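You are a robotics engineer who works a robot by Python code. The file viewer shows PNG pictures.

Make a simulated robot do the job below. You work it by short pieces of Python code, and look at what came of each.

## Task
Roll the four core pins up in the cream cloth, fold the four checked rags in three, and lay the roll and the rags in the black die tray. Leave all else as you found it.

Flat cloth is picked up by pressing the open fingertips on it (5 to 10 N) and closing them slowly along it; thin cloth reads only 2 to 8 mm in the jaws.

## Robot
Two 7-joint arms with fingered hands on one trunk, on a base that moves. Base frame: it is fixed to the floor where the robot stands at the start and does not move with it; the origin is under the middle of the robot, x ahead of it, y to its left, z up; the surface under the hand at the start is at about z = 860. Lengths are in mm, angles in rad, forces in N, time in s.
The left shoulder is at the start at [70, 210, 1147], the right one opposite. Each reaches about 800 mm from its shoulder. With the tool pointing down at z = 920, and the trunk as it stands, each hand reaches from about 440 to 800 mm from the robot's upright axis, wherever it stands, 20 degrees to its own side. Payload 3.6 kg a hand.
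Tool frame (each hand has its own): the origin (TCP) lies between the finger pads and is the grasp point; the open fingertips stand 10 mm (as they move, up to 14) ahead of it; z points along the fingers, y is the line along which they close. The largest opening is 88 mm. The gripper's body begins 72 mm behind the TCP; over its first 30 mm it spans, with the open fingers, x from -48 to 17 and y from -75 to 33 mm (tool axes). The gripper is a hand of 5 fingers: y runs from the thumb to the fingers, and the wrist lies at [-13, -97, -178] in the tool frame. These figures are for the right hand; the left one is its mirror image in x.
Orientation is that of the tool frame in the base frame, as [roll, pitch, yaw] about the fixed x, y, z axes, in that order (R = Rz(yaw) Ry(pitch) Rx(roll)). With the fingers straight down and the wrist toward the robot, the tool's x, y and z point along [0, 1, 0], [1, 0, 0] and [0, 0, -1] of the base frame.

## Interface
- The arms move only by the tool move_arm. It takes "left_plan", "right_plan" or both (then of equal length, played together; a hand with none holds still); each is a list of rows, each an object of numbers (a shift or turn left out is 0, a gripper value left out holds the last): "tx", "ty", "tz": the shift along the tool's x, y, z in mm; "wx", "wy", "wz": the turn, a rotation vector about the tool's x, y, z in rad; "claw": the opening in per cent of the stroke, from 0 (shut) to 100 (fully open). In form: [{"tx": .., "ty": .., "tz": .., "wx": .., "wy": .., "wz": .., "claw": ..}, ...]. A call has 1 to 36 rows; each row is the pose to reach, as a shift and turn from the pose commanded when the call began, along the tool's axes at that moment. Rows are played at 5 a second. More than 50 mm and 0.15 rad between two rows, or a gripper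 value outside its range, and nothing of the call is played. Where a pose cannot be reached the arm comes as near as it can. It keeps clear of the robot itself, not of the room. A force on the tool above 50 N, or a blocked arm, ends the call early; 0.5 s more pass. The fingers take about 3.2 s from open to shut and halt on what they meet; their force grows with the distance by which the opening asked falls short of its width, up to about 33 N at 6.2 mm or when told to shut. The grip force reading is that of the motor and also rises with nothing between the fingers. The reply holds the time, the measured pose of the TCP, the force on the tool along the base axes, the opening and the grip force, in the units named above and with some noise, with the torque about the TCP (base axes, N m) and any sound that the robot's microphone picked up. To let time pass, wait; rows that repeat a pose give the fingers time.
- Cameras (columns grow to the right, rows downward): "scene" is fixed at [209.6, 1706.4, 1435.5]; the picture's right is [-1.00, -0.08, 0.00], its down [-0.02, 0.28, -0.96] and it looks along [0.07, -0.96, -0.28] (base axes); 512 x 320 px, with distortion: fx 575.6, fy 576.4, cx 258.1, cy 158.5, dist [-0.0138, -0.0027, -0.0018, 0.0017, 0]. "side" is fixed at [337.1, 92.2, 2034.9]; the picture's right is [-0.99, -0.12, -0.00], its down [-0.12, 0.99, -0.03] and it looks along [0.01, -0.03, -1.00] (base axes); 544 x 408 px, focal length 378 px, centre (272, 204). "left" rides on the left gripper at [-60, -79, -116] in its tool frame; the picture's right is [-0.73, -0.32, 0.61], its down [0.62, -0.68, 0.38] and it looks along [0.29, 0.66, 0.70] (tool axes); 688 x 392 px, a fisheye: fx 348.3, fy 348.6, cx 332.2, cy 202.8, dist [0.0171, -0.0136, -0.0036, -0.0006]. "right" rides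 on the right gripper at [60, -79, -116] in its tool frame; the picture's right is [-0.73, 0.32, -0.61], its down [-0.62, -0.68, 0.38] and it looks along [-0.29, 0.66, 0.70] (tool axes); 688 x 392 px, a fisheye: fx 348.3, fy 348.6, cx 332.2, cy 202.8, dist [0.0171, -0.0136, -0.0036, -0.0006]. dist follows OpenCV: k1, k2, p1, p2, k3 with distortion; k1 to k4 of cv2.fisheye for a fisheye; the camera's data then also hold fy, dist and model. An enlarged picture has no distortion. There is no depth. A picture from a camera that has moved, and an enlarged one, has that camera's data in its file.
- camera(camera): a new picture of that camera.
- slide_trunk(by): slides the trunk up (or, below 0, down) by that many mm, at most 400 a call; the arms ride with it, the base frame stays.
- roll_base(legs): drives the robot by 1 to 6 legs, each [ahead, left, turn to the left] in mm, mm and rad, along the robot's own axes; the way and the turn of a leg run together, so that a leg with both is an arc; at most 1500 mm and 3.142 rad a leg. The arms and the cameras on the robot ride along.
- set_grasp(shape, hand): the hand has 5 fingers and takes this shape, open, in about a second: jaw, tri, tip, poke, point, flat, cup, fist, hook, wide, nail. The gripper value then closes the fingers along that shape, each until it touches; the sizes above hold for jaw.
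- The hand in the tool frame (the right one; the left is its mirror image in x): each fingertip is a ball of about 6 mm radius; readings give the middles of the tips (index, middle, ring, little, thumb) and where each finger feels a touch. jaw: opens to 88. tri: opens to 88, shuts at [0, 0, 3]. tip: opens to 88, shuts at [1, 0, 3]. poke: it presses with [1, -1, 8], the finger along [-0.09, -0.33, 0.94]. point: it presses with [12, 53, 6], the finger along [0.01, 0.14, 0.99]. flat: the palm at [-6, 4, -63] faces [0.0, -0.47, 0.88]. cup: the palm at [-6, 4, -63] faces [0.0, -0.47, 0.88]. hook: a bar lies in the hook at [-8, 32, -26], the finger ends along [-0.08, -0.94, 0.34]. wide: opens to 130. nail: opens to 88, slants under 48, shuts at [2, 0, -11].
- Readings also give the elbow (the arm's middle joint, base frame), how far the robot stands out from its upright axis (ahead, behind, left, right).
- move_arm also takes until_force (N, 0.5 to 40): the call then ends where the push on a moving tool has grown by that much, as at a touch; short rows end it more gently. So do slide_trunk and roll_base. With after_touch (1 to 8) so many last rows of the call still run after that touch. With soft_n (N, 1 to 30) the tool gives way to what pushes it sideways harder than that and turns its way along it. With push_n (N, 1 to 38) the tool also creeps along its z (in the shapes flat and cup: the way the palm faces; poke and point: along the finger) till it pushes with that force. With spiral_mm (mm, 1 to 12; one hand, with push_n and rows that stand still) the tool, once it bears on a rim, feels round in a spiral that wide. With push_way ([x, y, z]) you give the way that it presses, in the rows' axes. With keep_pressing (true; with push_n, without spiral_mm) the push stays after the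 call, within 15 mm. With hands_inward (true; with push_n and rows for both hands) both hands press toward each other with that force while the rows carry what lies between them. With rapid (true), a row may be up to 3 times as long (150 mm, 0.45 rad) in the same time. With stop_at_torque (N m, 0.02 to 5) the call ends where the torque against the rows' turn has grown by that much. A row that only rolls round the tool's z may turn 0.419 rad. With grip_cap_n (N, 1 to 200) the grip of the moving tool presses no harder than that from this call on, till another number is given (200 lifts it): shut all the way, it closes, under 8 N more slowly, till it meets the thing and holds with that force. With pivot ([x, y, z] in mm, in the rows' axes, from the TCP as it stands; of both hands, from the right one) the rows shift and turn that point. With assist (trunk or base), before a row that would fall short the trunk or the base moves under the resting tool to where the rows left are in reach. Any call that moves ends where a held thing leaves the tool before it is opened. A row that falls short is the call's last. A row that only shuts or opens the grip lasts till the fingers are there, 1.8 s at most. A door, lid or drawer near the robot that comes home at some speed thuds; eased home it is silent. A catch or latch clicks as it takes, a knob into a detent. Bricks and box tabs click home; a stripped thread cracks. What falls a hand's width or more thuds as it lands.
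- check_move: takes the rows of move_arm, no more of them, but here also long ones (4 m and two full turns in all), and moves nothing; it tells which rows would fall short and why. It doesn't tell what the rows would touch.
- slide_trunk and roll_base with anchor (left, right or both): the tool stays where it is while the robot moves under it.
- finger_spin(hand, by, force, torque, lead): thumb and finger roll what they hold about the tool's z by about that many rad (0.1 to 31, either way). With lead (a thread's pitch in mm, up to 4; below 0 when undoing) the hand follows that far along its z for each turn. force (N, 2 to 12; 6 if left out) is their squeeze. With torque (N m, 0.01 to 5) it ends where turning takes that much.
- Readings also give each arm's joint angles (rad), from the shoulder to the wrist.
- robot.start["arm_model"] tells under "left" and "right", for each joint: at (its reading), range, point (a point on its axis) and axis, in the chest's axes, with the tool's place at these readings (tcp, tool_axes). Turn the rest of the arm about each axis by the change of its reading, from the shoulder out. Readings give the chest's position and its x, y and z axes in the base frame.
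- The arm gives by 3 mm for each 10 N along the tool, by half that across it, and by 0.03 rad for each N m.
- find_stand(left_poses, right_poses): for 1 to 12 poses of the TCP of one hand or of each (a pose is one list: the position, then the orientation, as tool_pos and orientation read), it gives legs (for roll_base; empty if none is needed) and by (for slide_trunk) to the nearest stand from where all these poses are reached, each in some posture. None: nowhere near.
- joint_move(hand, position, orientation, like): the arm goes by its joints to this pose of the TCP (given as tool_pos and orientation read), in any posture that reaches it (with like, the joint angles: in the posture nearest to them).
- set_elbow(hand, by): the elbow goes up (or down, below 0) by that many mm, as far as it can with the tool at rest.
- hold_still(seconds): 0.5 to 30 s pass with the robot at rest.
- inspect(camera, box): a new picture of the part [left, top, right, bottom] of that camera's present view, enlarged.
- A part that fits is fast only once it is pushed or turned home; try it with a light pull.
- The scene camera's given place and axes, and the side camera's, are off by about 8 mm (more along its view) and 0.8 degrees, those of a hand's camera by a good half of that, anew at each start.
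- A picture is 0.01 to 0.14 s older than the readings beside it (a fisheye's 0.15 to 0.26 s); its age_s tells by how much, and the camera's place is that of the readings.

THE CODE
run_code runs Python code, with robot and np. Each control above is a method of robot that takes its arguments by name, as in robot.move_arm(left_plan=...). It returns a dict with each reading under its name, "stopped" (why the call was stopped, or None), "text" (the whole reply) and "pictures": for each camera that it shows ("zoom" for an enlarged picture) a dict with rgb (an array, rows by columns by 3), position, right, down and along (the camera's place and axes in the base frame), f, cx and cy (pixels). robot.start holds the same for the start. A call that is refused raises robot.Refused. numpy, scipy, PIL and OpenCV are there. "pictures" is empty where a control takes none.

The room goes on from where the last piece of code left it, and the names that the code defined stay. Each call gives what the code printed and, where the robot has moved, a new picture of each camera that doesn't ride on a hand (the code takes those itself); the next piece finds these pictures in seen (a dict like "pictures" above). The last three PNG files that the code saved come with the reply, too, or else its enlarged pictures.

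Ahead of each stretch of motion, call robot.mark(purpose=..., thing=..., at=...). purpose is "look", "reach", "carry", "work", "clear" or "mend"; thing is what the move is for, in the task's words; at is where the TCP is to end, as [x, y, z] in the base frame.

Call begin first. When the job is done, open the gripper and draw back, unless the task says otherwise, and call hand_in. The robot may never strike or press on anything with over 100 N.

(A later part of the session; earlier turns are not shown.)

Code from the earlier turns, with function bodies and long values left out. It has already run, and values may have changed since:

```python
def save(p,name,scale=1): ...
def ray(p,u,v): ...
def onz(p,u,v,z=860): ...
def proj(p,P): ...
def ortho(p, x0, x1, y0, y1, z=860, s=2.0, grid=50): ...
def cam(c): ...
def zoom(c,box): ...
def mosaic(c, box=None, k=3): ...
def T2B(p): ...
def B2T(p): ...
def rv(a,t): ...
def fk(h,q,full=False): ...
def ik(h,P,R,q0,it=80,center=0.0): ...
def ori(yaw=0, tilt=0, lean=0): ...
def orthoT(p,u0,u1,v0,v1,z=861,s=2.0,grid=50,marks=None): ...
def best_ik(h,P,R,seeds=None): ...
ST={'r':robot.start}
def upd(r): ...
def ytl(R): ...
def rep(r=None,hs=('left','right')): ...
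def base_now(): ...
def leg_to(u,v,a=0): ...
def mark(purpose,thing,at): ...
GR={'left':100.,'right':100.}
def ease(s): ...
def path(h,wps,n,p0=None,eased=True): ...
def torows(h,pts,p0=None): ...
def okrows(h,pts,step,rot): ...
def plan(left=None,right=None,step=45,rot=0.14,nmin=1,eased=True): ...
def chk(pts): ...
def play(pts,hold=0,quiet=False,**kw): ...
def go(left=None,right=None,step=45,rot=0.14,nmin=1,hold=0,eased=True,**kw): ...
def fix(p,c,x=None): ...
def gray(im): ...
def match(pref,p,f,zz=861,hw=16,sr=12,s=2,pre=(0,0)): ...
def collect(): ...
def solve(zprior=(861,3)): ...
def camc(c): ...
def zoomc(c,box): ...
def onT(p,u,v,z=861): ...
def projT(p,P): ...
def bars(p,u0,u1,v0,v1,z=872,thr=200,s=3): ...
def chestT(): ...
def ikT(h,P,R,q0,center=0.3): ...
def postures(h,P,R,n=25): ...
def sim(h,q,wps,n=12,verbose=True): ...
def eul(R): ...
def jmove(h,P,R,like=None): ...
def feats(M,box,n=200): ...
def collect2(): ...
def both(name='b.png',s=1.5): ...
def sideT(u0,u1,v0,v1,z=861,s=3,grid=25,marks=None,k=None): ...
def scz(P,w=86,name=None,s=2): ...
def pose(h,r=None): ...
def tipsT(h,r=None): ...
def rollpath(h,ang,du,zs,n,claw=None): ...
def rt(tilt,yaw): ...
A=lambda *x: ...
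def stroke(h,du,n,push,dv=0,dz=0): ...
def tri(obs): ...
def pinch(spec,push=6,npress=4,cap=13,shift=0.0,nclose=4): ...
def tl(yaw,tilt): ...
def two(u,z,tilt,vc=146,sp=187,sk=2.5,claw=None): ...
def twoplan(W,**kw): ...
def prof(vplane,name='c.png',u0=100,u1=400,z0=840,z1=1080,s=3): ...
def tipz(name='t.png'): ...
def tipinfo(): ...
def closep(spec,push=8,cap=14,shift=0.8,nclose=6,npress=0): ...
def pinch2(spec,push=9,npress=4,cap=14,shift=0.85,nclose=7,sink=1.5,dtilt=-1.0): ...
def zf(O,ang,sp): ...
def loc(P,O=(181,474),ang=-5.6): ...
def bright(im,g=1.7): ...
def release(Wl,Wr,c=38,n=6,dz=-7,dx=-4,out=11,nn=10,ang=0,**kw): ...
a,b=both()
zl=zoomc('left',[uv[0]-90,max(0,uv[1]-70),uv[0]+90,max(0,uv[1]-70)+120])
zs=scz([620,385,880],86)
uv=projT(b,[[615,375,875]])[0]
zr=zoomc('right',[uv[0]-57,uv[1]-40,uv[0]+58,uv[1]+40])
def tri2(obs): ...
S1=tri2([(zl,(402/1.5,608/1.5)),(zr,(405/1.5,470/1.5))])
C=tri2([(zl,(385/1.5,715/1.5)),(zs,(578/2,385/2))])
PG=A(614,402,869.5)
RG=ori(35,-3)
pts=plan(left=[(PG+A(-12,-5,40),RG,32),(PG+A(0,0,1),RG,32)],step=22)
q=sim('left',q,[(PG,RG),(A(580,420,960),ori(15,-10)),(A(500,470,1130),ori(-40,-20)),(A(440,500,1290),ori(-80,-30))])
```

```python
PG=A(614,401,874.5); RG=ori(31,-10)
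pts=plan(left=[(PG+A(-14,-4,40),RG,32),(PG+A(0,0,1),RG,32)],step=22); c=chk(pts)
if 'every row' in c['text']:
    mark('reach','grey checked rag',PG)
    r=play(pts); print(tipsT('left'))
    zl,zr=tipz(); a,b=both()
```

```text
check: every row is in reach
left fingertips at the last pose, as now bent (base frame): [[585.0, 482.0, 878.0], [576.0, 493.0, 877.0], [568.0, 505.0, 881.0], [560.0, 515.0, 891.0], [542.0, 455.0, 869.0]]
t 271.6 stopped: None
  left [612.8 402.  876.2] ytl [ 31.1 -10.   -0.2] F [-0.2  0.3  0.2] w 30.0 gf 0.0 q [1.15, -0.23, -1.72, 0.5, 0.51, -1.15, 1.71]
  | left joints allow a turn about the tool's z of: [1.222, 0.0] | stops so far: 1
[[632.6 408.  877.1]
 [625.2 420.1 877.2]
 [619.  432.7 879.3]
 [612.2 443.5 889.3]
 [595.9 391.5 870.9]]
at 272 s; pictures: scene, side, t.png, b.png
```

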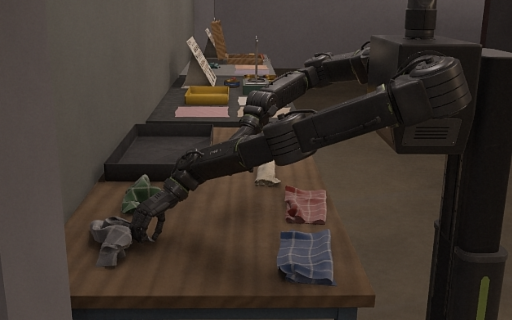

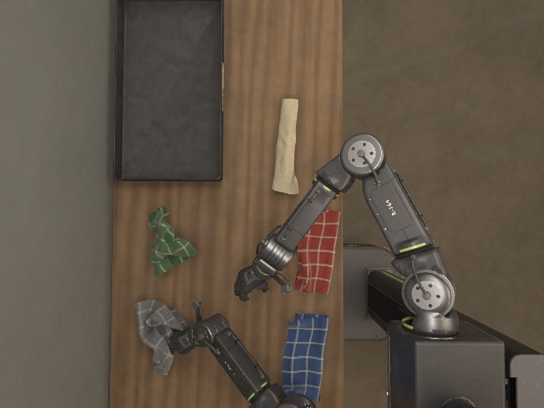

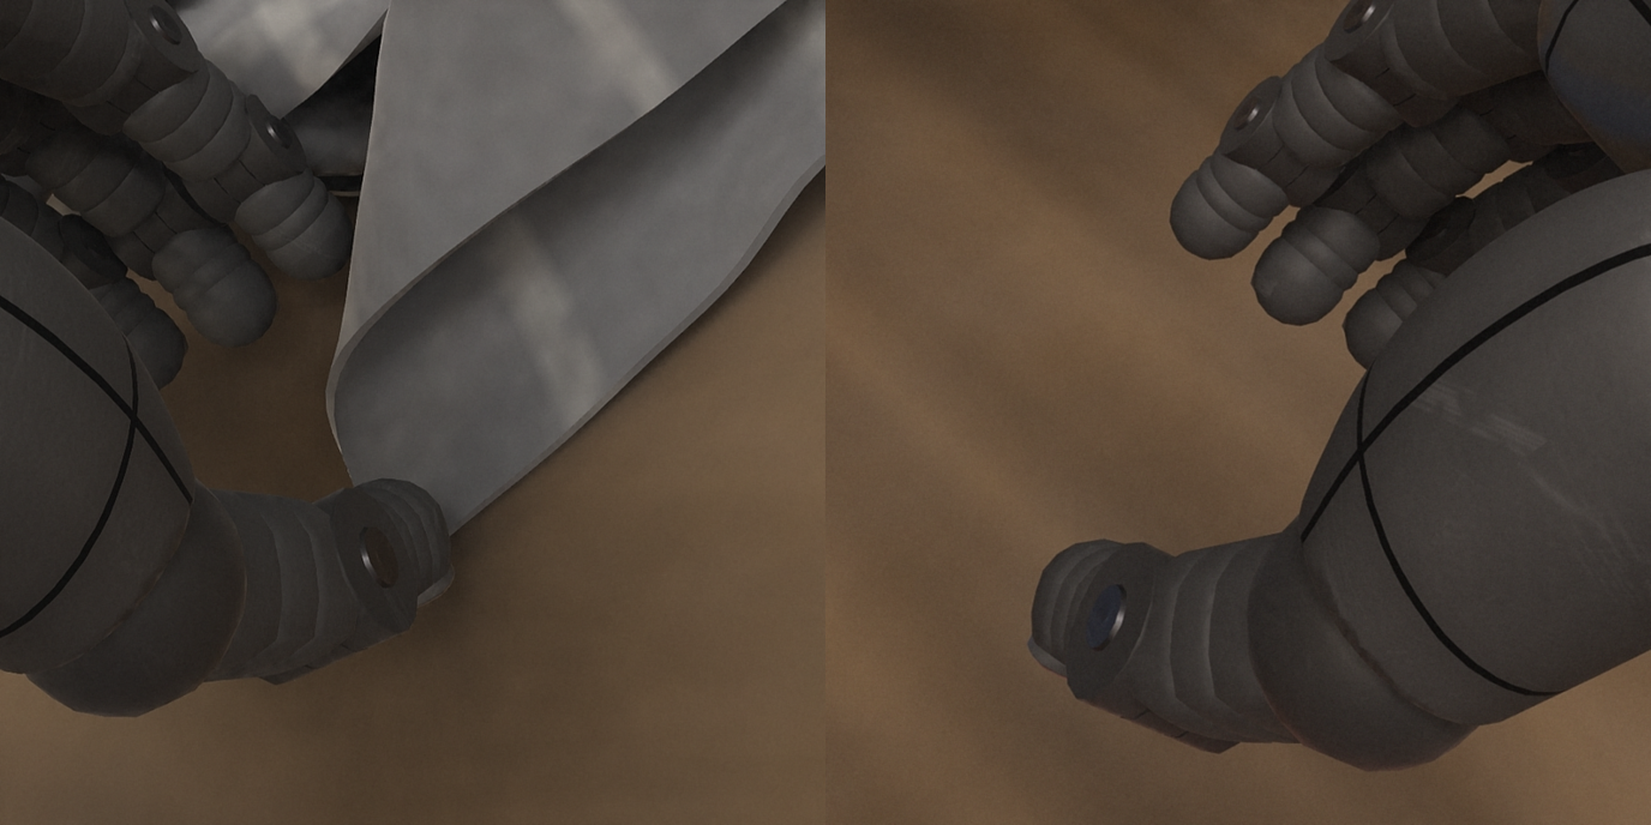

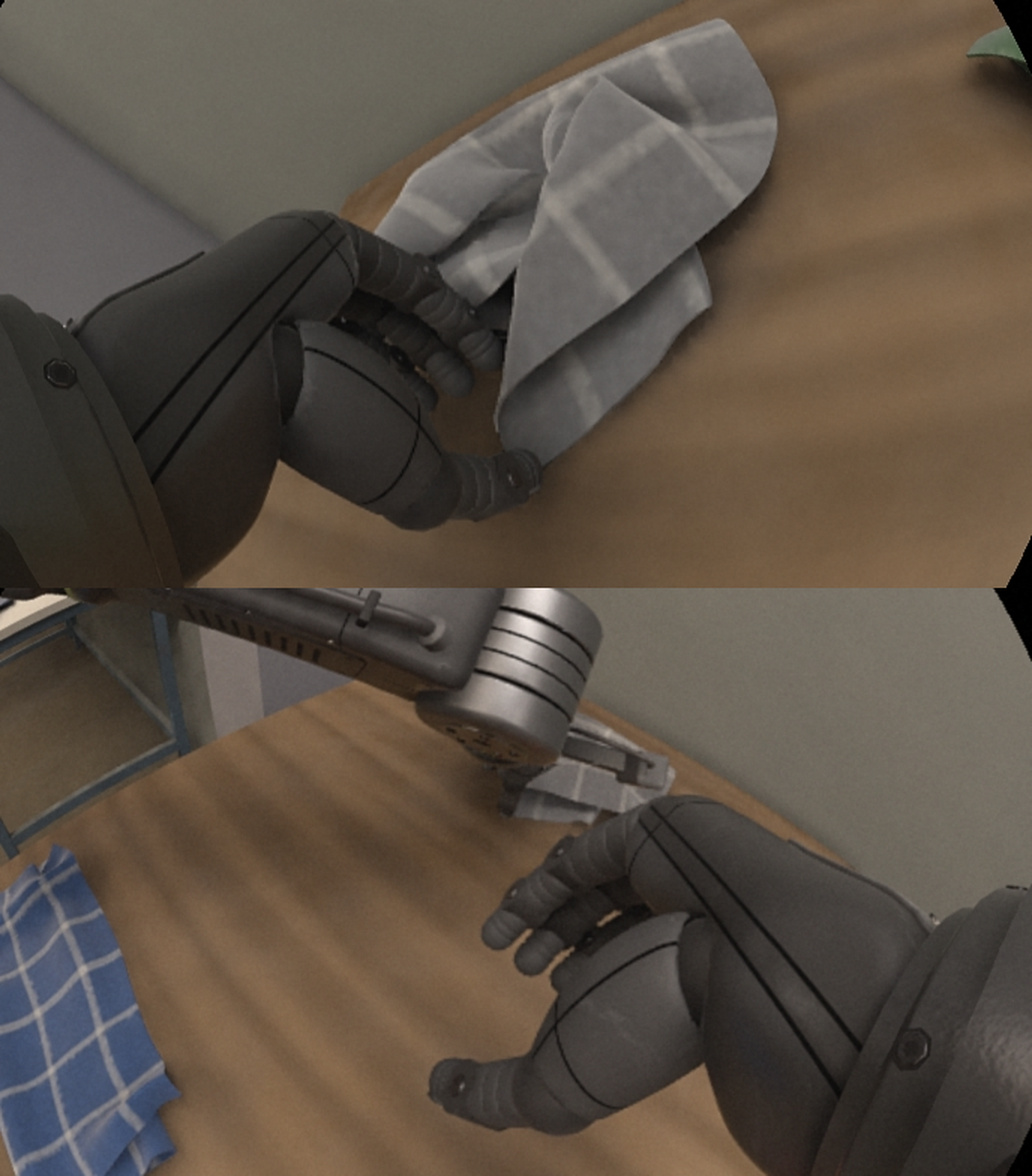

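```python
p,R=pose('left'); P=p+A(2,-3,-3)
r=pinch2({'left':(P,RG)},push=4,npress=2,shift=-0.2,nclose=6,sink=2.5,dtilt=0)
print(tipsT('left'))
zl,zr=tipz(); a,b=both()
```

```text
t 274.4 stopped: None
  left [615.  398.2 867.1] ytl [ 31.  -10.2   0.1] F [1.1 1.2 8.4] w 12.8 gf 0.0 q [1.12, -0.39, -1.7, 0.18, 0.52, -1.02, 1.62]
  | left hand out of reach, approached as far as the arm can: row 5 (row 5: the arm would meet the robot's body; short by 0.0 mm and 0.0 rad) | left joints allow a turn about the tool's z of: [0.0, 0.0] | stops so far: 1
[[628.7 400.6 869.7]
 [621.6 413.4 869.6]
 [614.  424.4 872.9]
 [606.8 435.5 882.4]
 [609.5 394.1 868.5]]
at 274 s; pictures: scene, side, t.png, b.png
```

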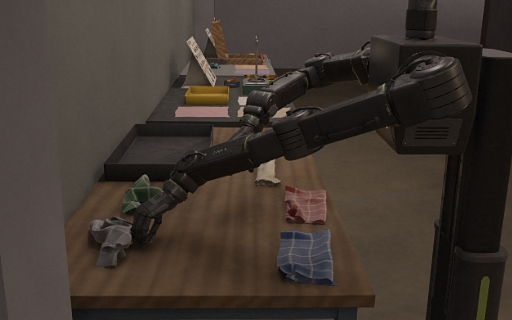

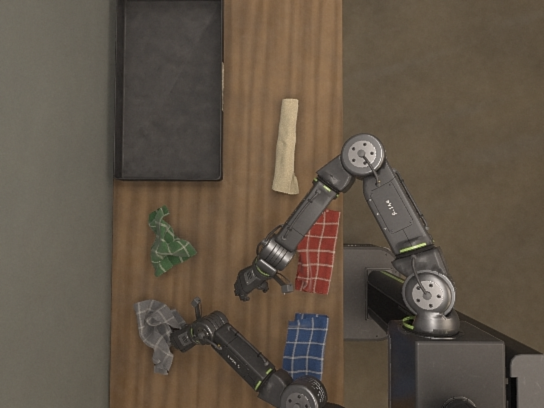

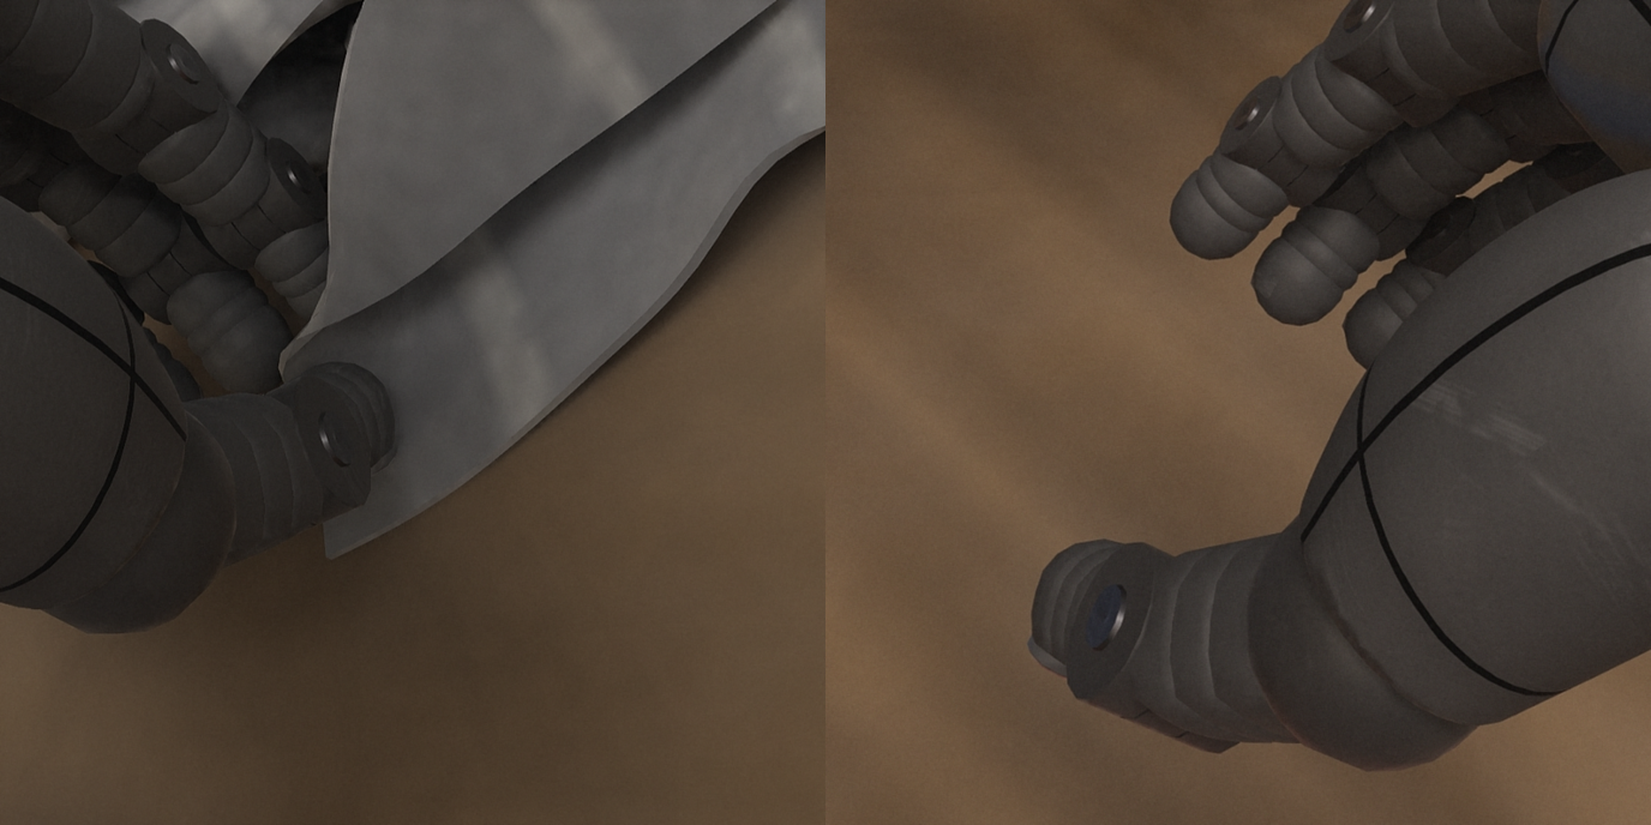

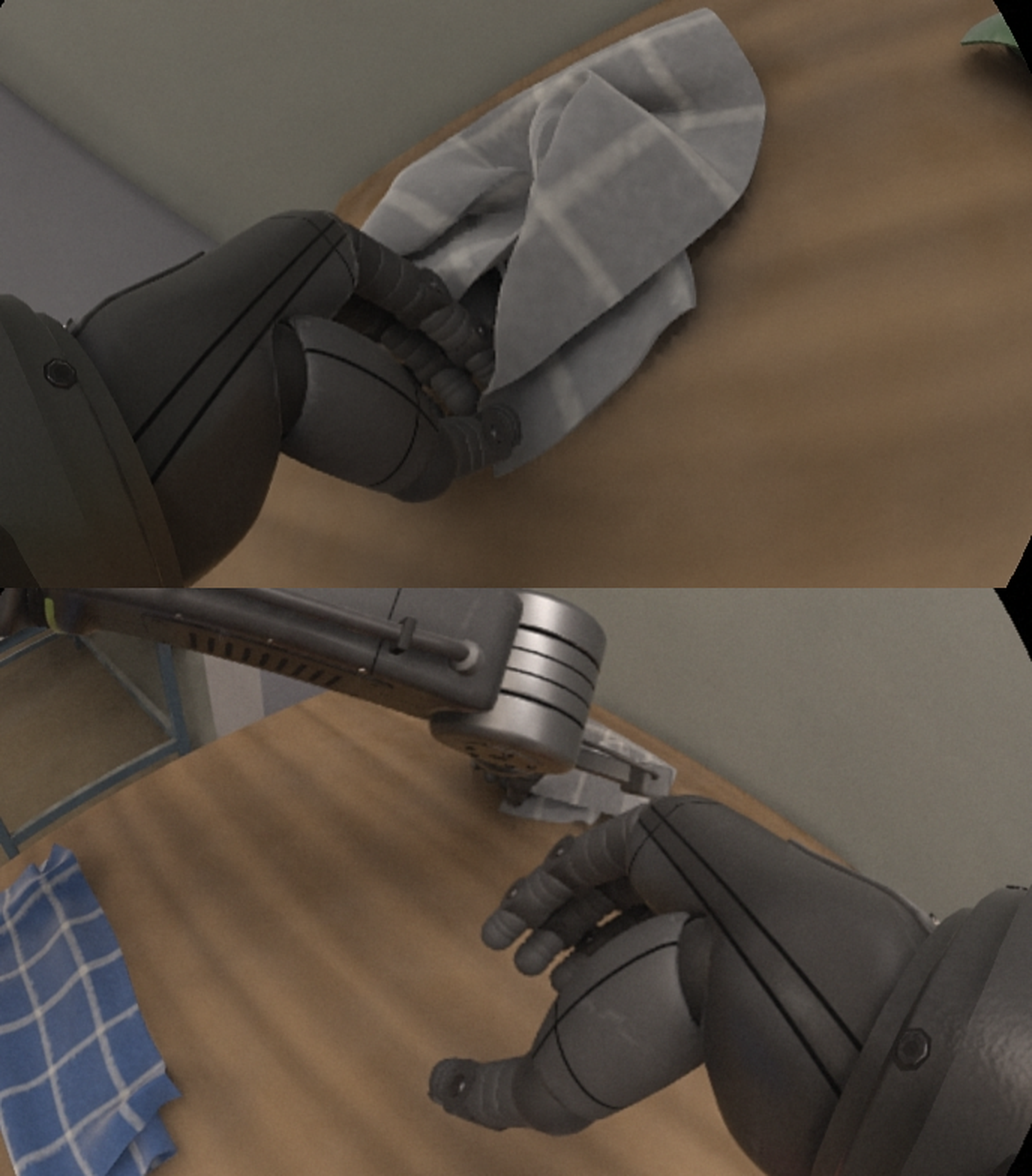

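```python
p,R=pose('left'); GR['left']=15
r=play({'left':[(p+A(-1,-0.5,1.5),R,7),(p+A(-2,-1,2),R,0)]},hold=3,grip_cap_n=14)
print(tipsT('left'))
zl,zr=tipz()
```

```text
t 276.1 stopped: None
  left [612.8 397.7 869.8] ytl [ 31.1 -10.1   0.3] F [-0.1  0.1  0. ] w 4.3 gf 14.2 q [1.14, -0.31, -1.75, 0.36, 0.54, -1.09, 1.68]
  | left_mean force: [-0.26, 0.0, 0.32] | right_mean force: [0.22, 0.4, 0.47] | left joints allow a turn about the tool's z of: [1.222, 0.0] | stops so far: 1
[[623.2 398.6 868.4]
 [613.2 408.1 869.6]
 [603.9 419.2 870. ]
 [598.1 430.1 881. ]
 [612.8 398.1 871.3]]
at 276 s; pictures: scene, side, t.png
```

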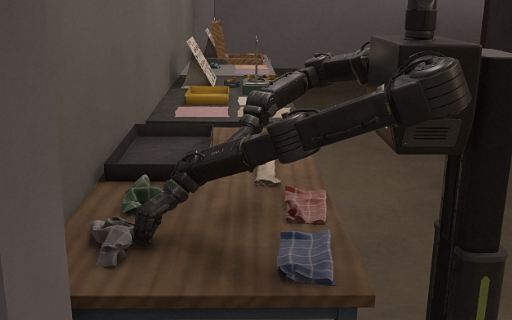

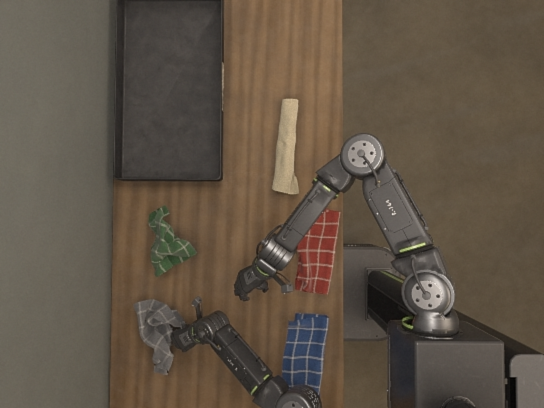

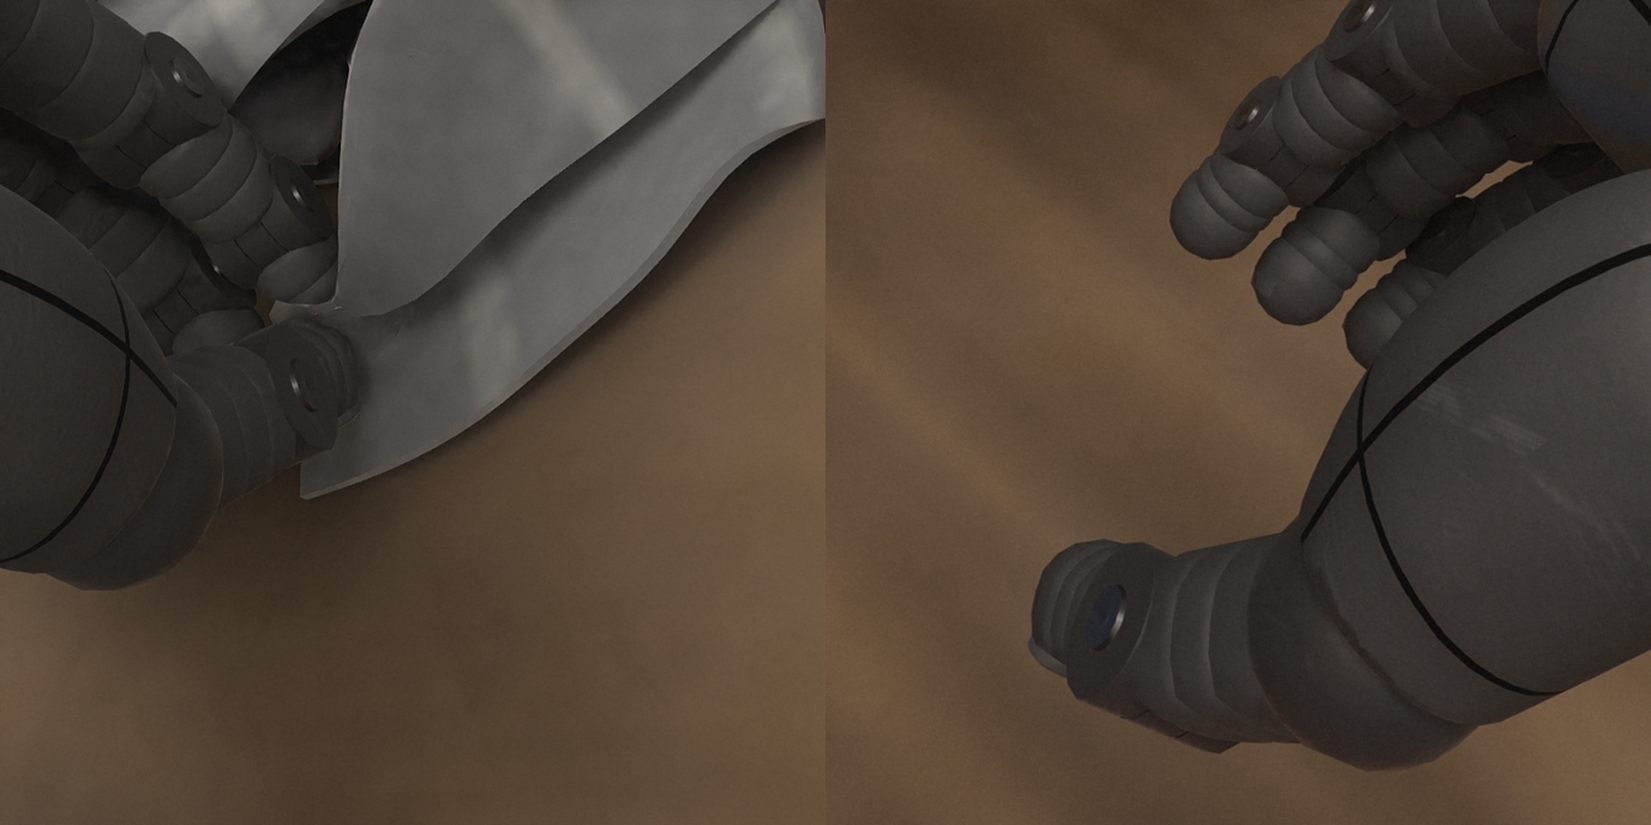

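```python
W=[(A(610,400,905),ori(28,-10)),(A(590,420,1010),ori(10,-14)),(A(540,455,1150),ori(-25,-22)),(A(490,480,1275),ori(-55,-30))]
pts=plan(left=W,step=34); print(len(pts['left'])); c=chk(pts)
if 'every row' in c['text']:
    mark('work','grey checked rag: lift by a corner to open it out',W[-1][0])
    r=play(pts,hold=2)
    a,b=both()
    zs=scz([490,480,1070],330); save(bright(zs['rgb'],1.8),'c.png',2)
```

```text
17
check: every row is in reach
left fingertips at the last pose, as now bent (base frame): [[432.0, 525.0, 1276.0], [440.0, 538.0, 1275.0], [449.0, 549.0, 1276.0], [457.0, 560.0, 1286.0], [430.0, 536.0, 1276.0]]
t 280.9 stopped: None
  left [ 489.9  482.2 1274.1] ytl [-55.2 -30.1  -0.2] F [ 0.  -1.6 -2.7] w 3.8 gf 14.1 q [1.85, 0.95, -1.56, 1.91, 1.77, -0.57, 0.03]
  | left_mean force: [0.38, -1.69, -2.32] | right_mean force: [0.46, 0.37, 0.76] | left joints allow a turn about the tool's z of: [1.396, 0.0] | stops so far: 1
at 283 s; pictures: scene, side, b.png, c.png
```

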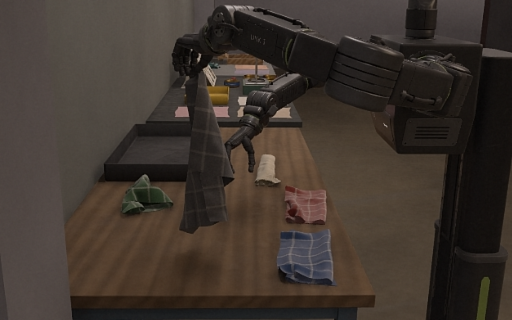

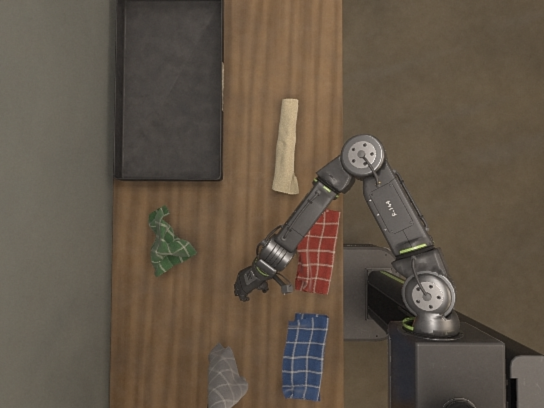

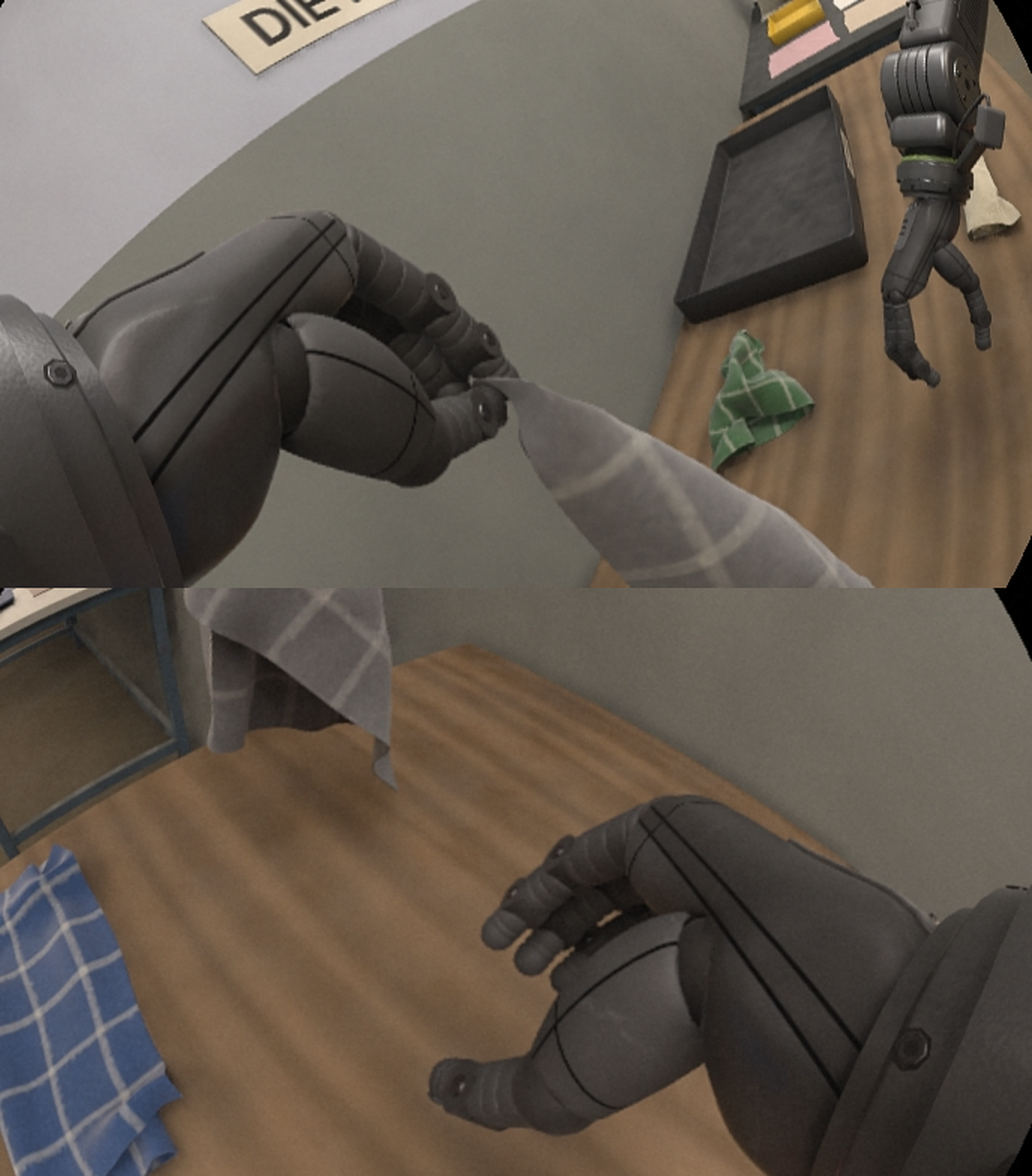

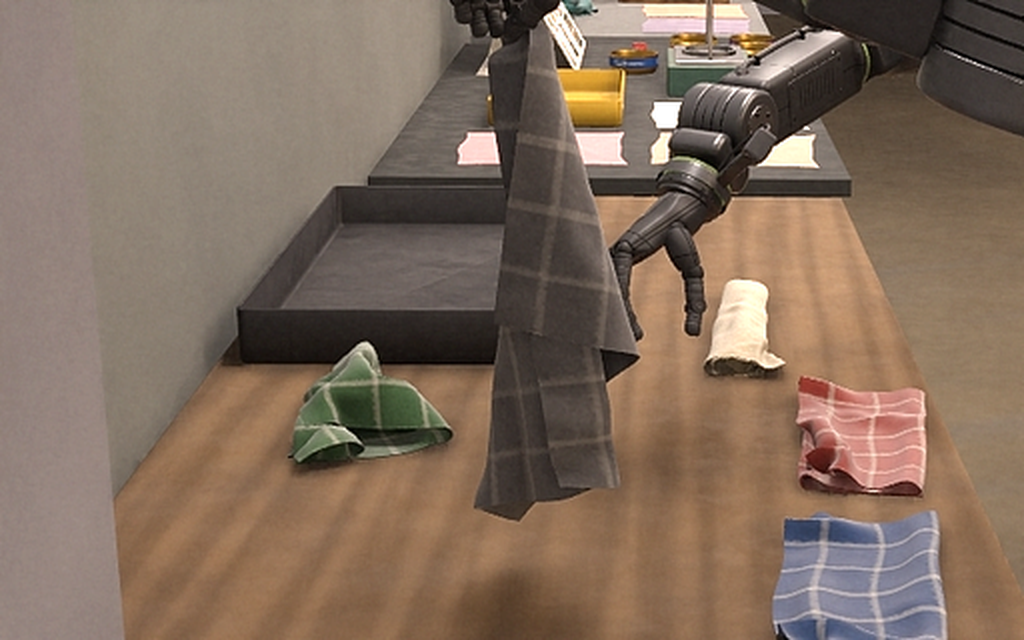

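```python
z1=zoomc('scene',[150,60,262,130]); z2=zoomc('scene',[150,115,262,185]); z3=zoomc('scene',[150,170,262,240])
mo=fix(mosaic('scene',[160,55,255,245],5),'scene'); save(bright(mo['rgb'],2.6),'c.png',1.2)
zr=zoomc('right',[100,0,300,150]); save(bright(zr['rgb'],1.7),'t.png',1.5)
zt=zoomc('side',[185,335,275,408]); save(bright(zt['rgb'],1.7),'s.png',1.5)
```

```text
at 285 s; pictures: c.png, t.png, s.png
```

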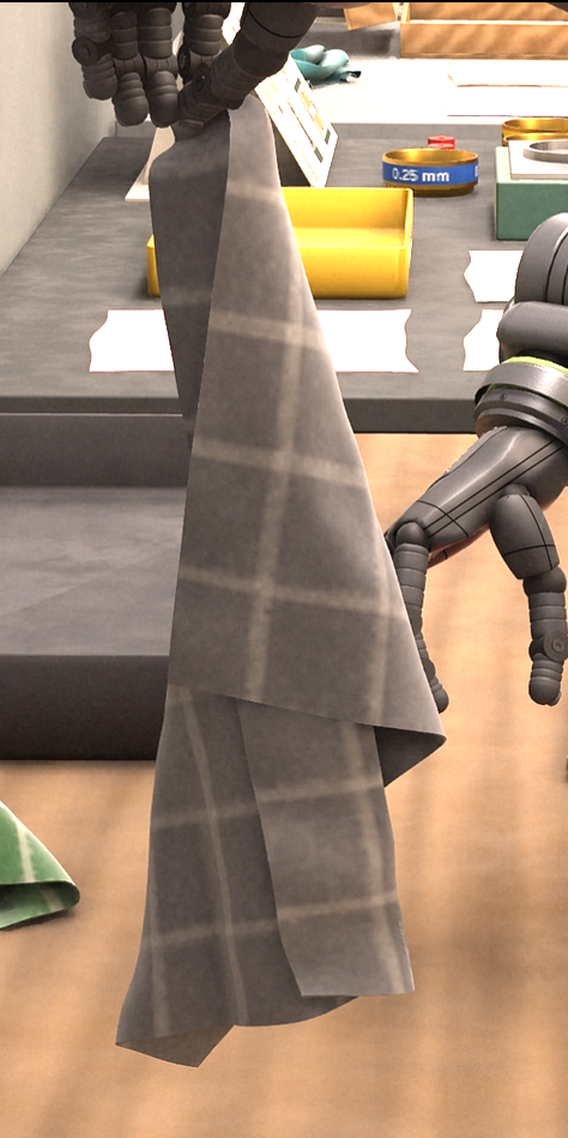

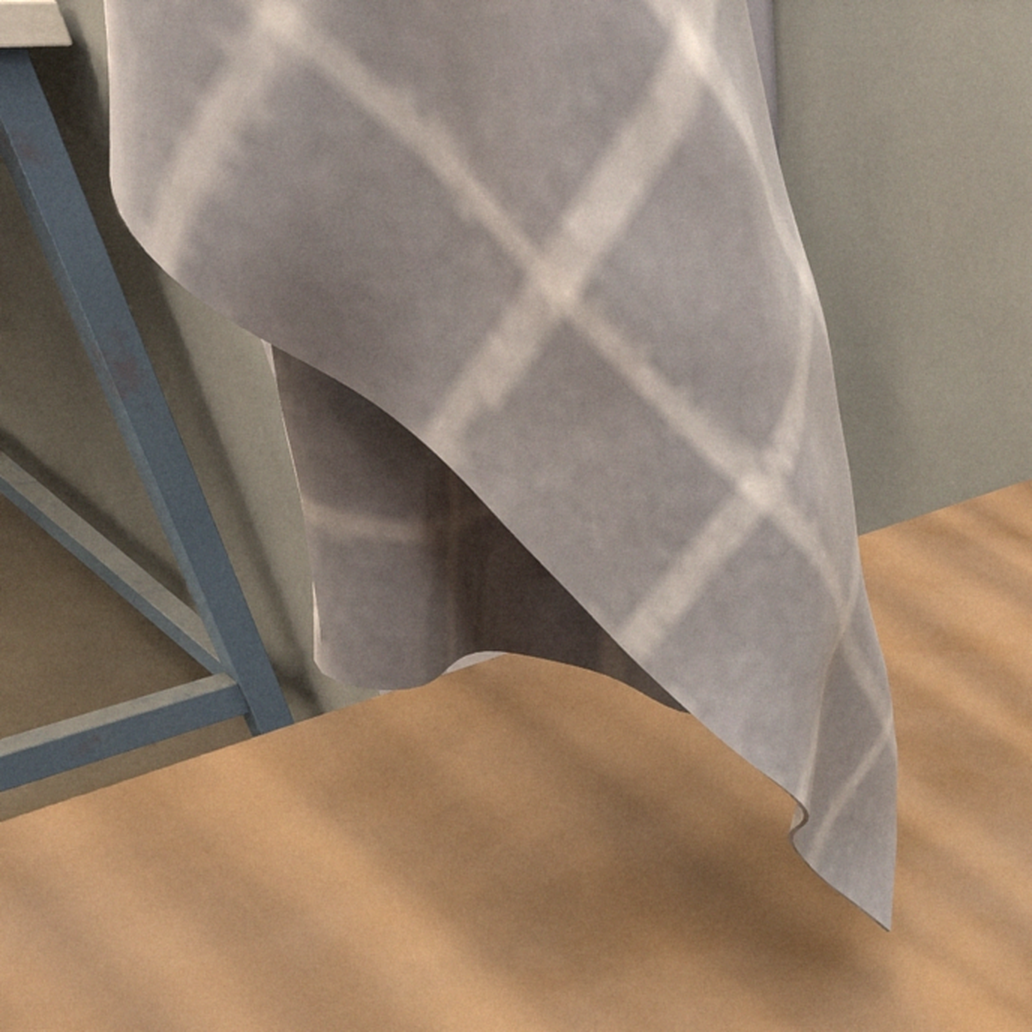

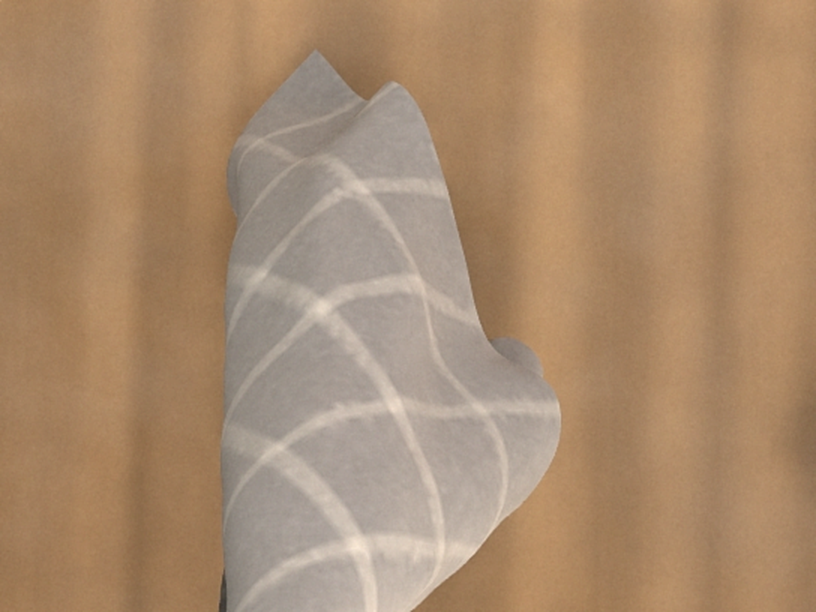

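```python
def onv(p,x,y,v):
    d=B2T(ray(p,x,y)[0]); o=B2T(np.array(p['position'])); return o+d*(v-o[1])/d[1]
for nm,px in [('T2',(168,683)),('belly',(445,740)),('T3',(300,995)),('low',(197,1065)),('grip',(228,112))]:
    print(nm,[np.round(onv(mo,px[0]/1.2,px[1]/1.2,v)) for v in (440,480,520)])
low=tri2([(zr,(889/1.5,930/1.5)),(zt,(317/1.5,50/1.5))])
bel=tri2([(mo,(445/1.2,740/1.2)),(zt,(560/1.5,415/1.5))])
q=np.array(ST['r']['left_joint angles'])
q=sim('left',q,[(A(450,450,1275),ori(-90,-30)),(A(430,440,1275),ori(-110,-30)),(A(430,440,1275),ori(-130,-30))])
q=np.array(ST['r']['right_joint angles'])
q=sim('right',q,[(A(500,350,1070),ori(30,0,60)),(A(460,430,1070),ori(30,0,60)),(A(460,430,1070),ori(30,0,85)),(A(460,430,1070),ori(50,0,70))])
```

```text
T2 [array([ 504.,  440., 1055.]), array([ 501.,  480., 1067.]), array([ 497.,  520., 1080.])]
belly [array([ 402.,  440., 1033.]), array([ 401.,  480., 1046.]), array([ 401.,  520., 1059.])]
T3 [array([457., 440., 931.]), array([455., 480., 947.]), array([453., 520., 964.])]
low [array([496., 440., 902.]), array([493., 480., 919.]), array([490., 520., 937.])]
grip [array([ 479.,  440., 1267.]), array([ 476.,  480., 1272.]), array([ 474.,  520., 1278.])]
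[497.9 421.7 893.2] [[-2.5, -0.7], [-1.0, -1.7]]
[ 401.2  483.7 1047.5] [[0.5, 0.0], [-0.4, -0.1]]
   [ 450.  450. 1275.] [-90. -30.   0.] [1.46, 0.72, -1.05, 1.62, 2.24, -1.09, -0.72] err 0.0 margin 0.32
   [ 430.  440. 1275.] [-110.  -30.    0.] [1.58, 0.61, -1.21, 1.41, 2.54, -1.33, -1.06] err 0.0 margin 0.08
   [ 430.  440. 1275.] [-130.  -30.    0.] [1.8, 0.42, -1.6, 1.05, 2.86, -1.41, -1.46] err 137.1 margin 0.00
   [ 500.  350. 1070.] [30.  0. 60.] [0.95, 0.68, -0.97, 1.42, 2.05, -0.93, 0.13] err 0.0 margin 0.42
   [ 460.  430. 1070.] [30.  0. 60.] [0.91, 0.6, -1.0, 1.62, 1.79, -0.79, 0.41] err 0.0 margin 0.49
   [ 460.  430. 1070.] [30.  0. 85.] [0.63, 0.43, -0.68, 1.45, 2.05, -0.92, 0.2] err 0.0 margin 0.49
   [ 460.  430. 1070.] [50.  0. 70.] [1.01, 0.41, -1.05, 1.16, 2.26, -1.19, -0.07] err 0.0 margin 0.23
at 285 s; pictures: none, as the robot has not moved
```

```python
RR=ori(42,0,60)
Wl=[(A(440,450,1275),ori(-103,-30))]; Wr=[(A(470,300,1060),ori(32,0,48),40),(A(520,365,1115),RR,45)]
pts=plan(left=Wl,right=Wr,step=30,rot=0.10); print(len(pts['left'])); c=chk(pts)
for nm,o in (('cam',[60,-79,-116]),('wrist',[-13,-97,-178])): print(nm,Wr[-1][0]+RR@A(*o))
if 'every row' in c['text']:
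    mark('reach','grey checked rag: second corner',Wr[-1][0])
    r=play(pts,hold=3)
    a,b=both()
    mo=fix(mosaic('scene',[160,55,275,245],5),'scene'); save(bright(mo['rgb'],2.6),'c.png',1.2)
```

```text
11
check: every row is in reach
left fingertips at the last pose, as now bent (base frame): [[377.0, 491.0, 1276.0], [392.0, 492.0, 1276.0], [407.0, 493.0, 1277.0], [420.0, 495.0, 1286.0], [385.0, 498.0, 1276.0]]
right fingertips at the last pose, as now bent (base frame): [[486.0, 445.0, 1117.0], [492.0, 441.0, 1104.0], [500.0, 435.0, 1095.0], [512.0, 426.0, 1089.0], [455.0, 405.0, 1113.0]]
cam [ 508.4  259.8 1225. ]
wrist [ 555.4  180.7 1192.7]
t 289.3 stopped: None
  left [ 439.8  450.6 1274.9] ytl [-102.8  -30.2    0. ] F [-0.7 -1.3 -1.8] w 3.8 gf 14.0 q [1.57, 0.68, -1.2, 1.5, 2.49, -1.23, -0.97]
  right [ 519.8  364.8 1115.3] ytl [42.  -0.1 59.9] F [0.5 1.  0.2] w 37.5 gf 0.0 q [1.24, 0.56, -1.2, 1.14, 2.33, -1.14, -0.07]
  | left_mean force: [-0.43, -1.35, -2.04] | right_mean force: [0.3, 0.71, 0.3] | left joints allow a turn about the tool's z of: [0.349, -3.142] | right joints allow a turn about the tool's z of: [1.396, -0.524] | stops so far: 1
at 291 s; pictures: scene, side, b.png, c.png
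```

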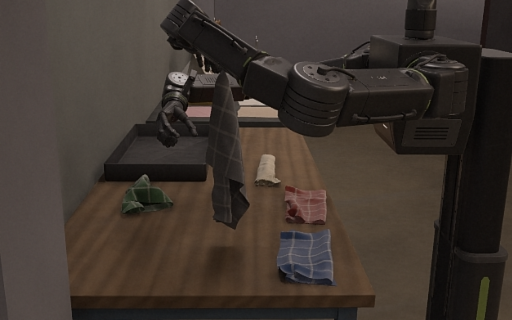

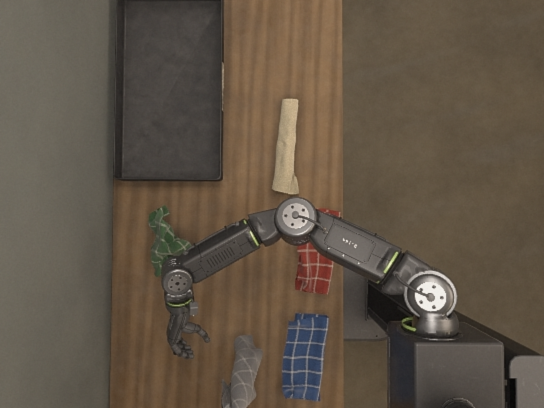

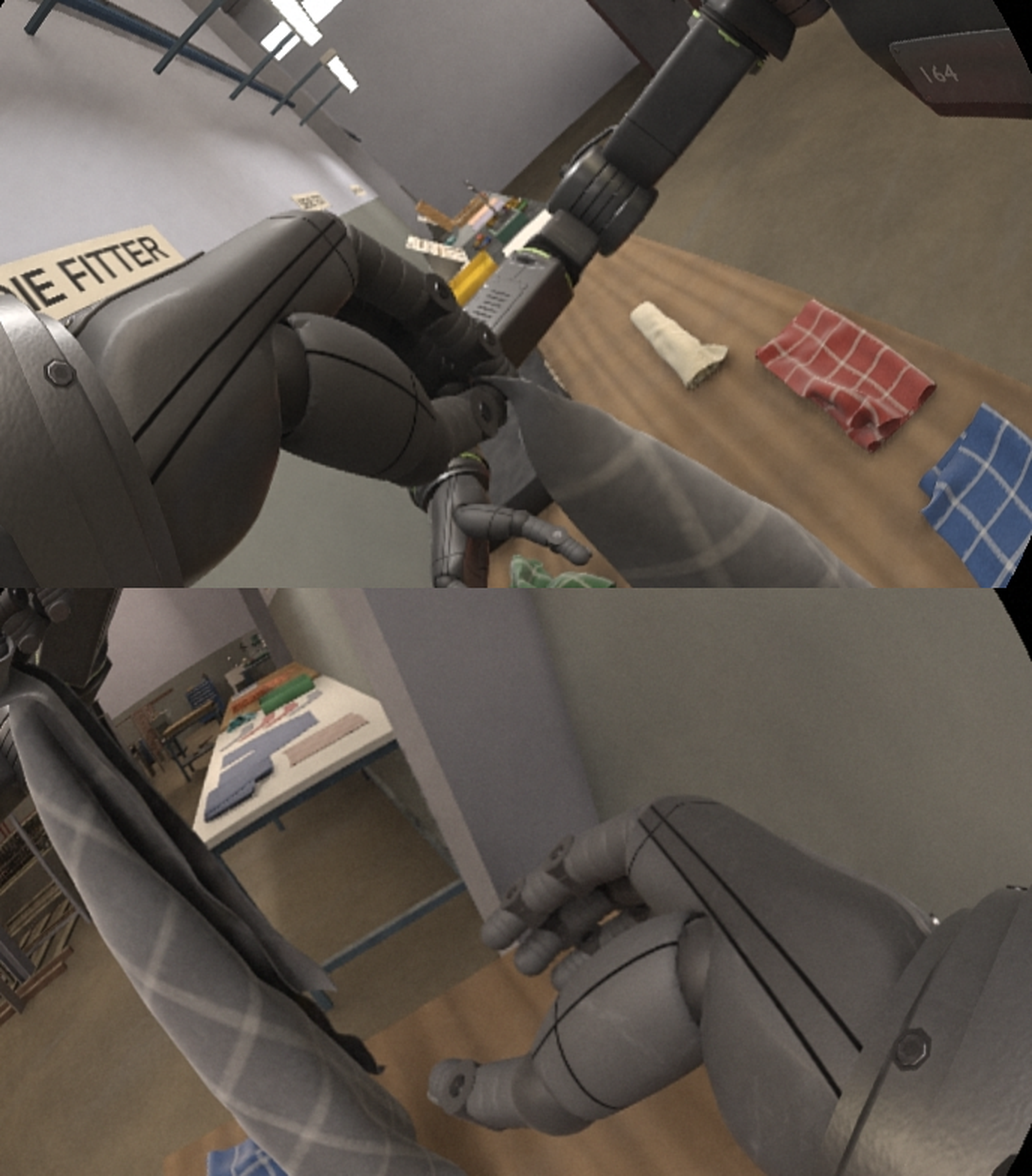

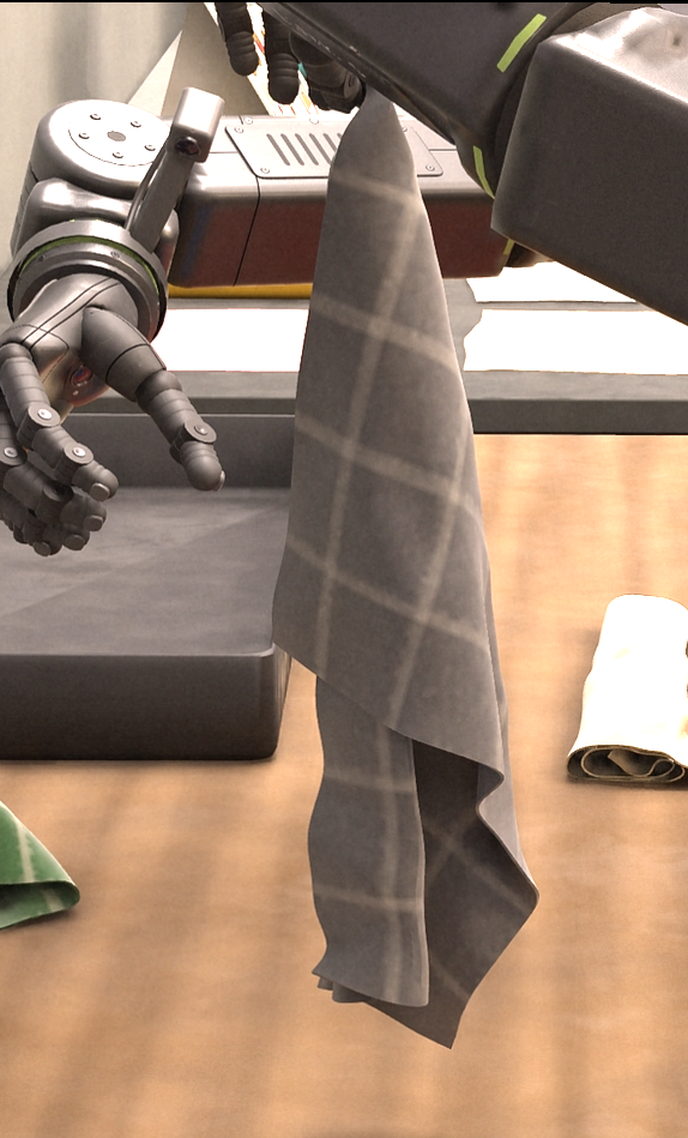

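```python
zr=zoomc('right',[140,190,290,340]); save(bright(zr['rgb'],2.0),'t.png',1.5)
zt=zoomc('side',[200,340,290,408]); save(bright(zt['rgb'],1.7),'s.png',1.5)
zs=zoomc('scene',[180,135,266,189]); save(bright(zs['rgb'],2.6),'c.png',2)
T2=tri2([(b,(336/1.5,(991-588)/1.5)),(mo,(273/1.2,640/1.2))])
```

```text
[ 463.7  455.7 1076.8] [[0.9, -0.5], [1.7, -0.3]]
at 291 s; pictures: t.png, s.png, c.png
```

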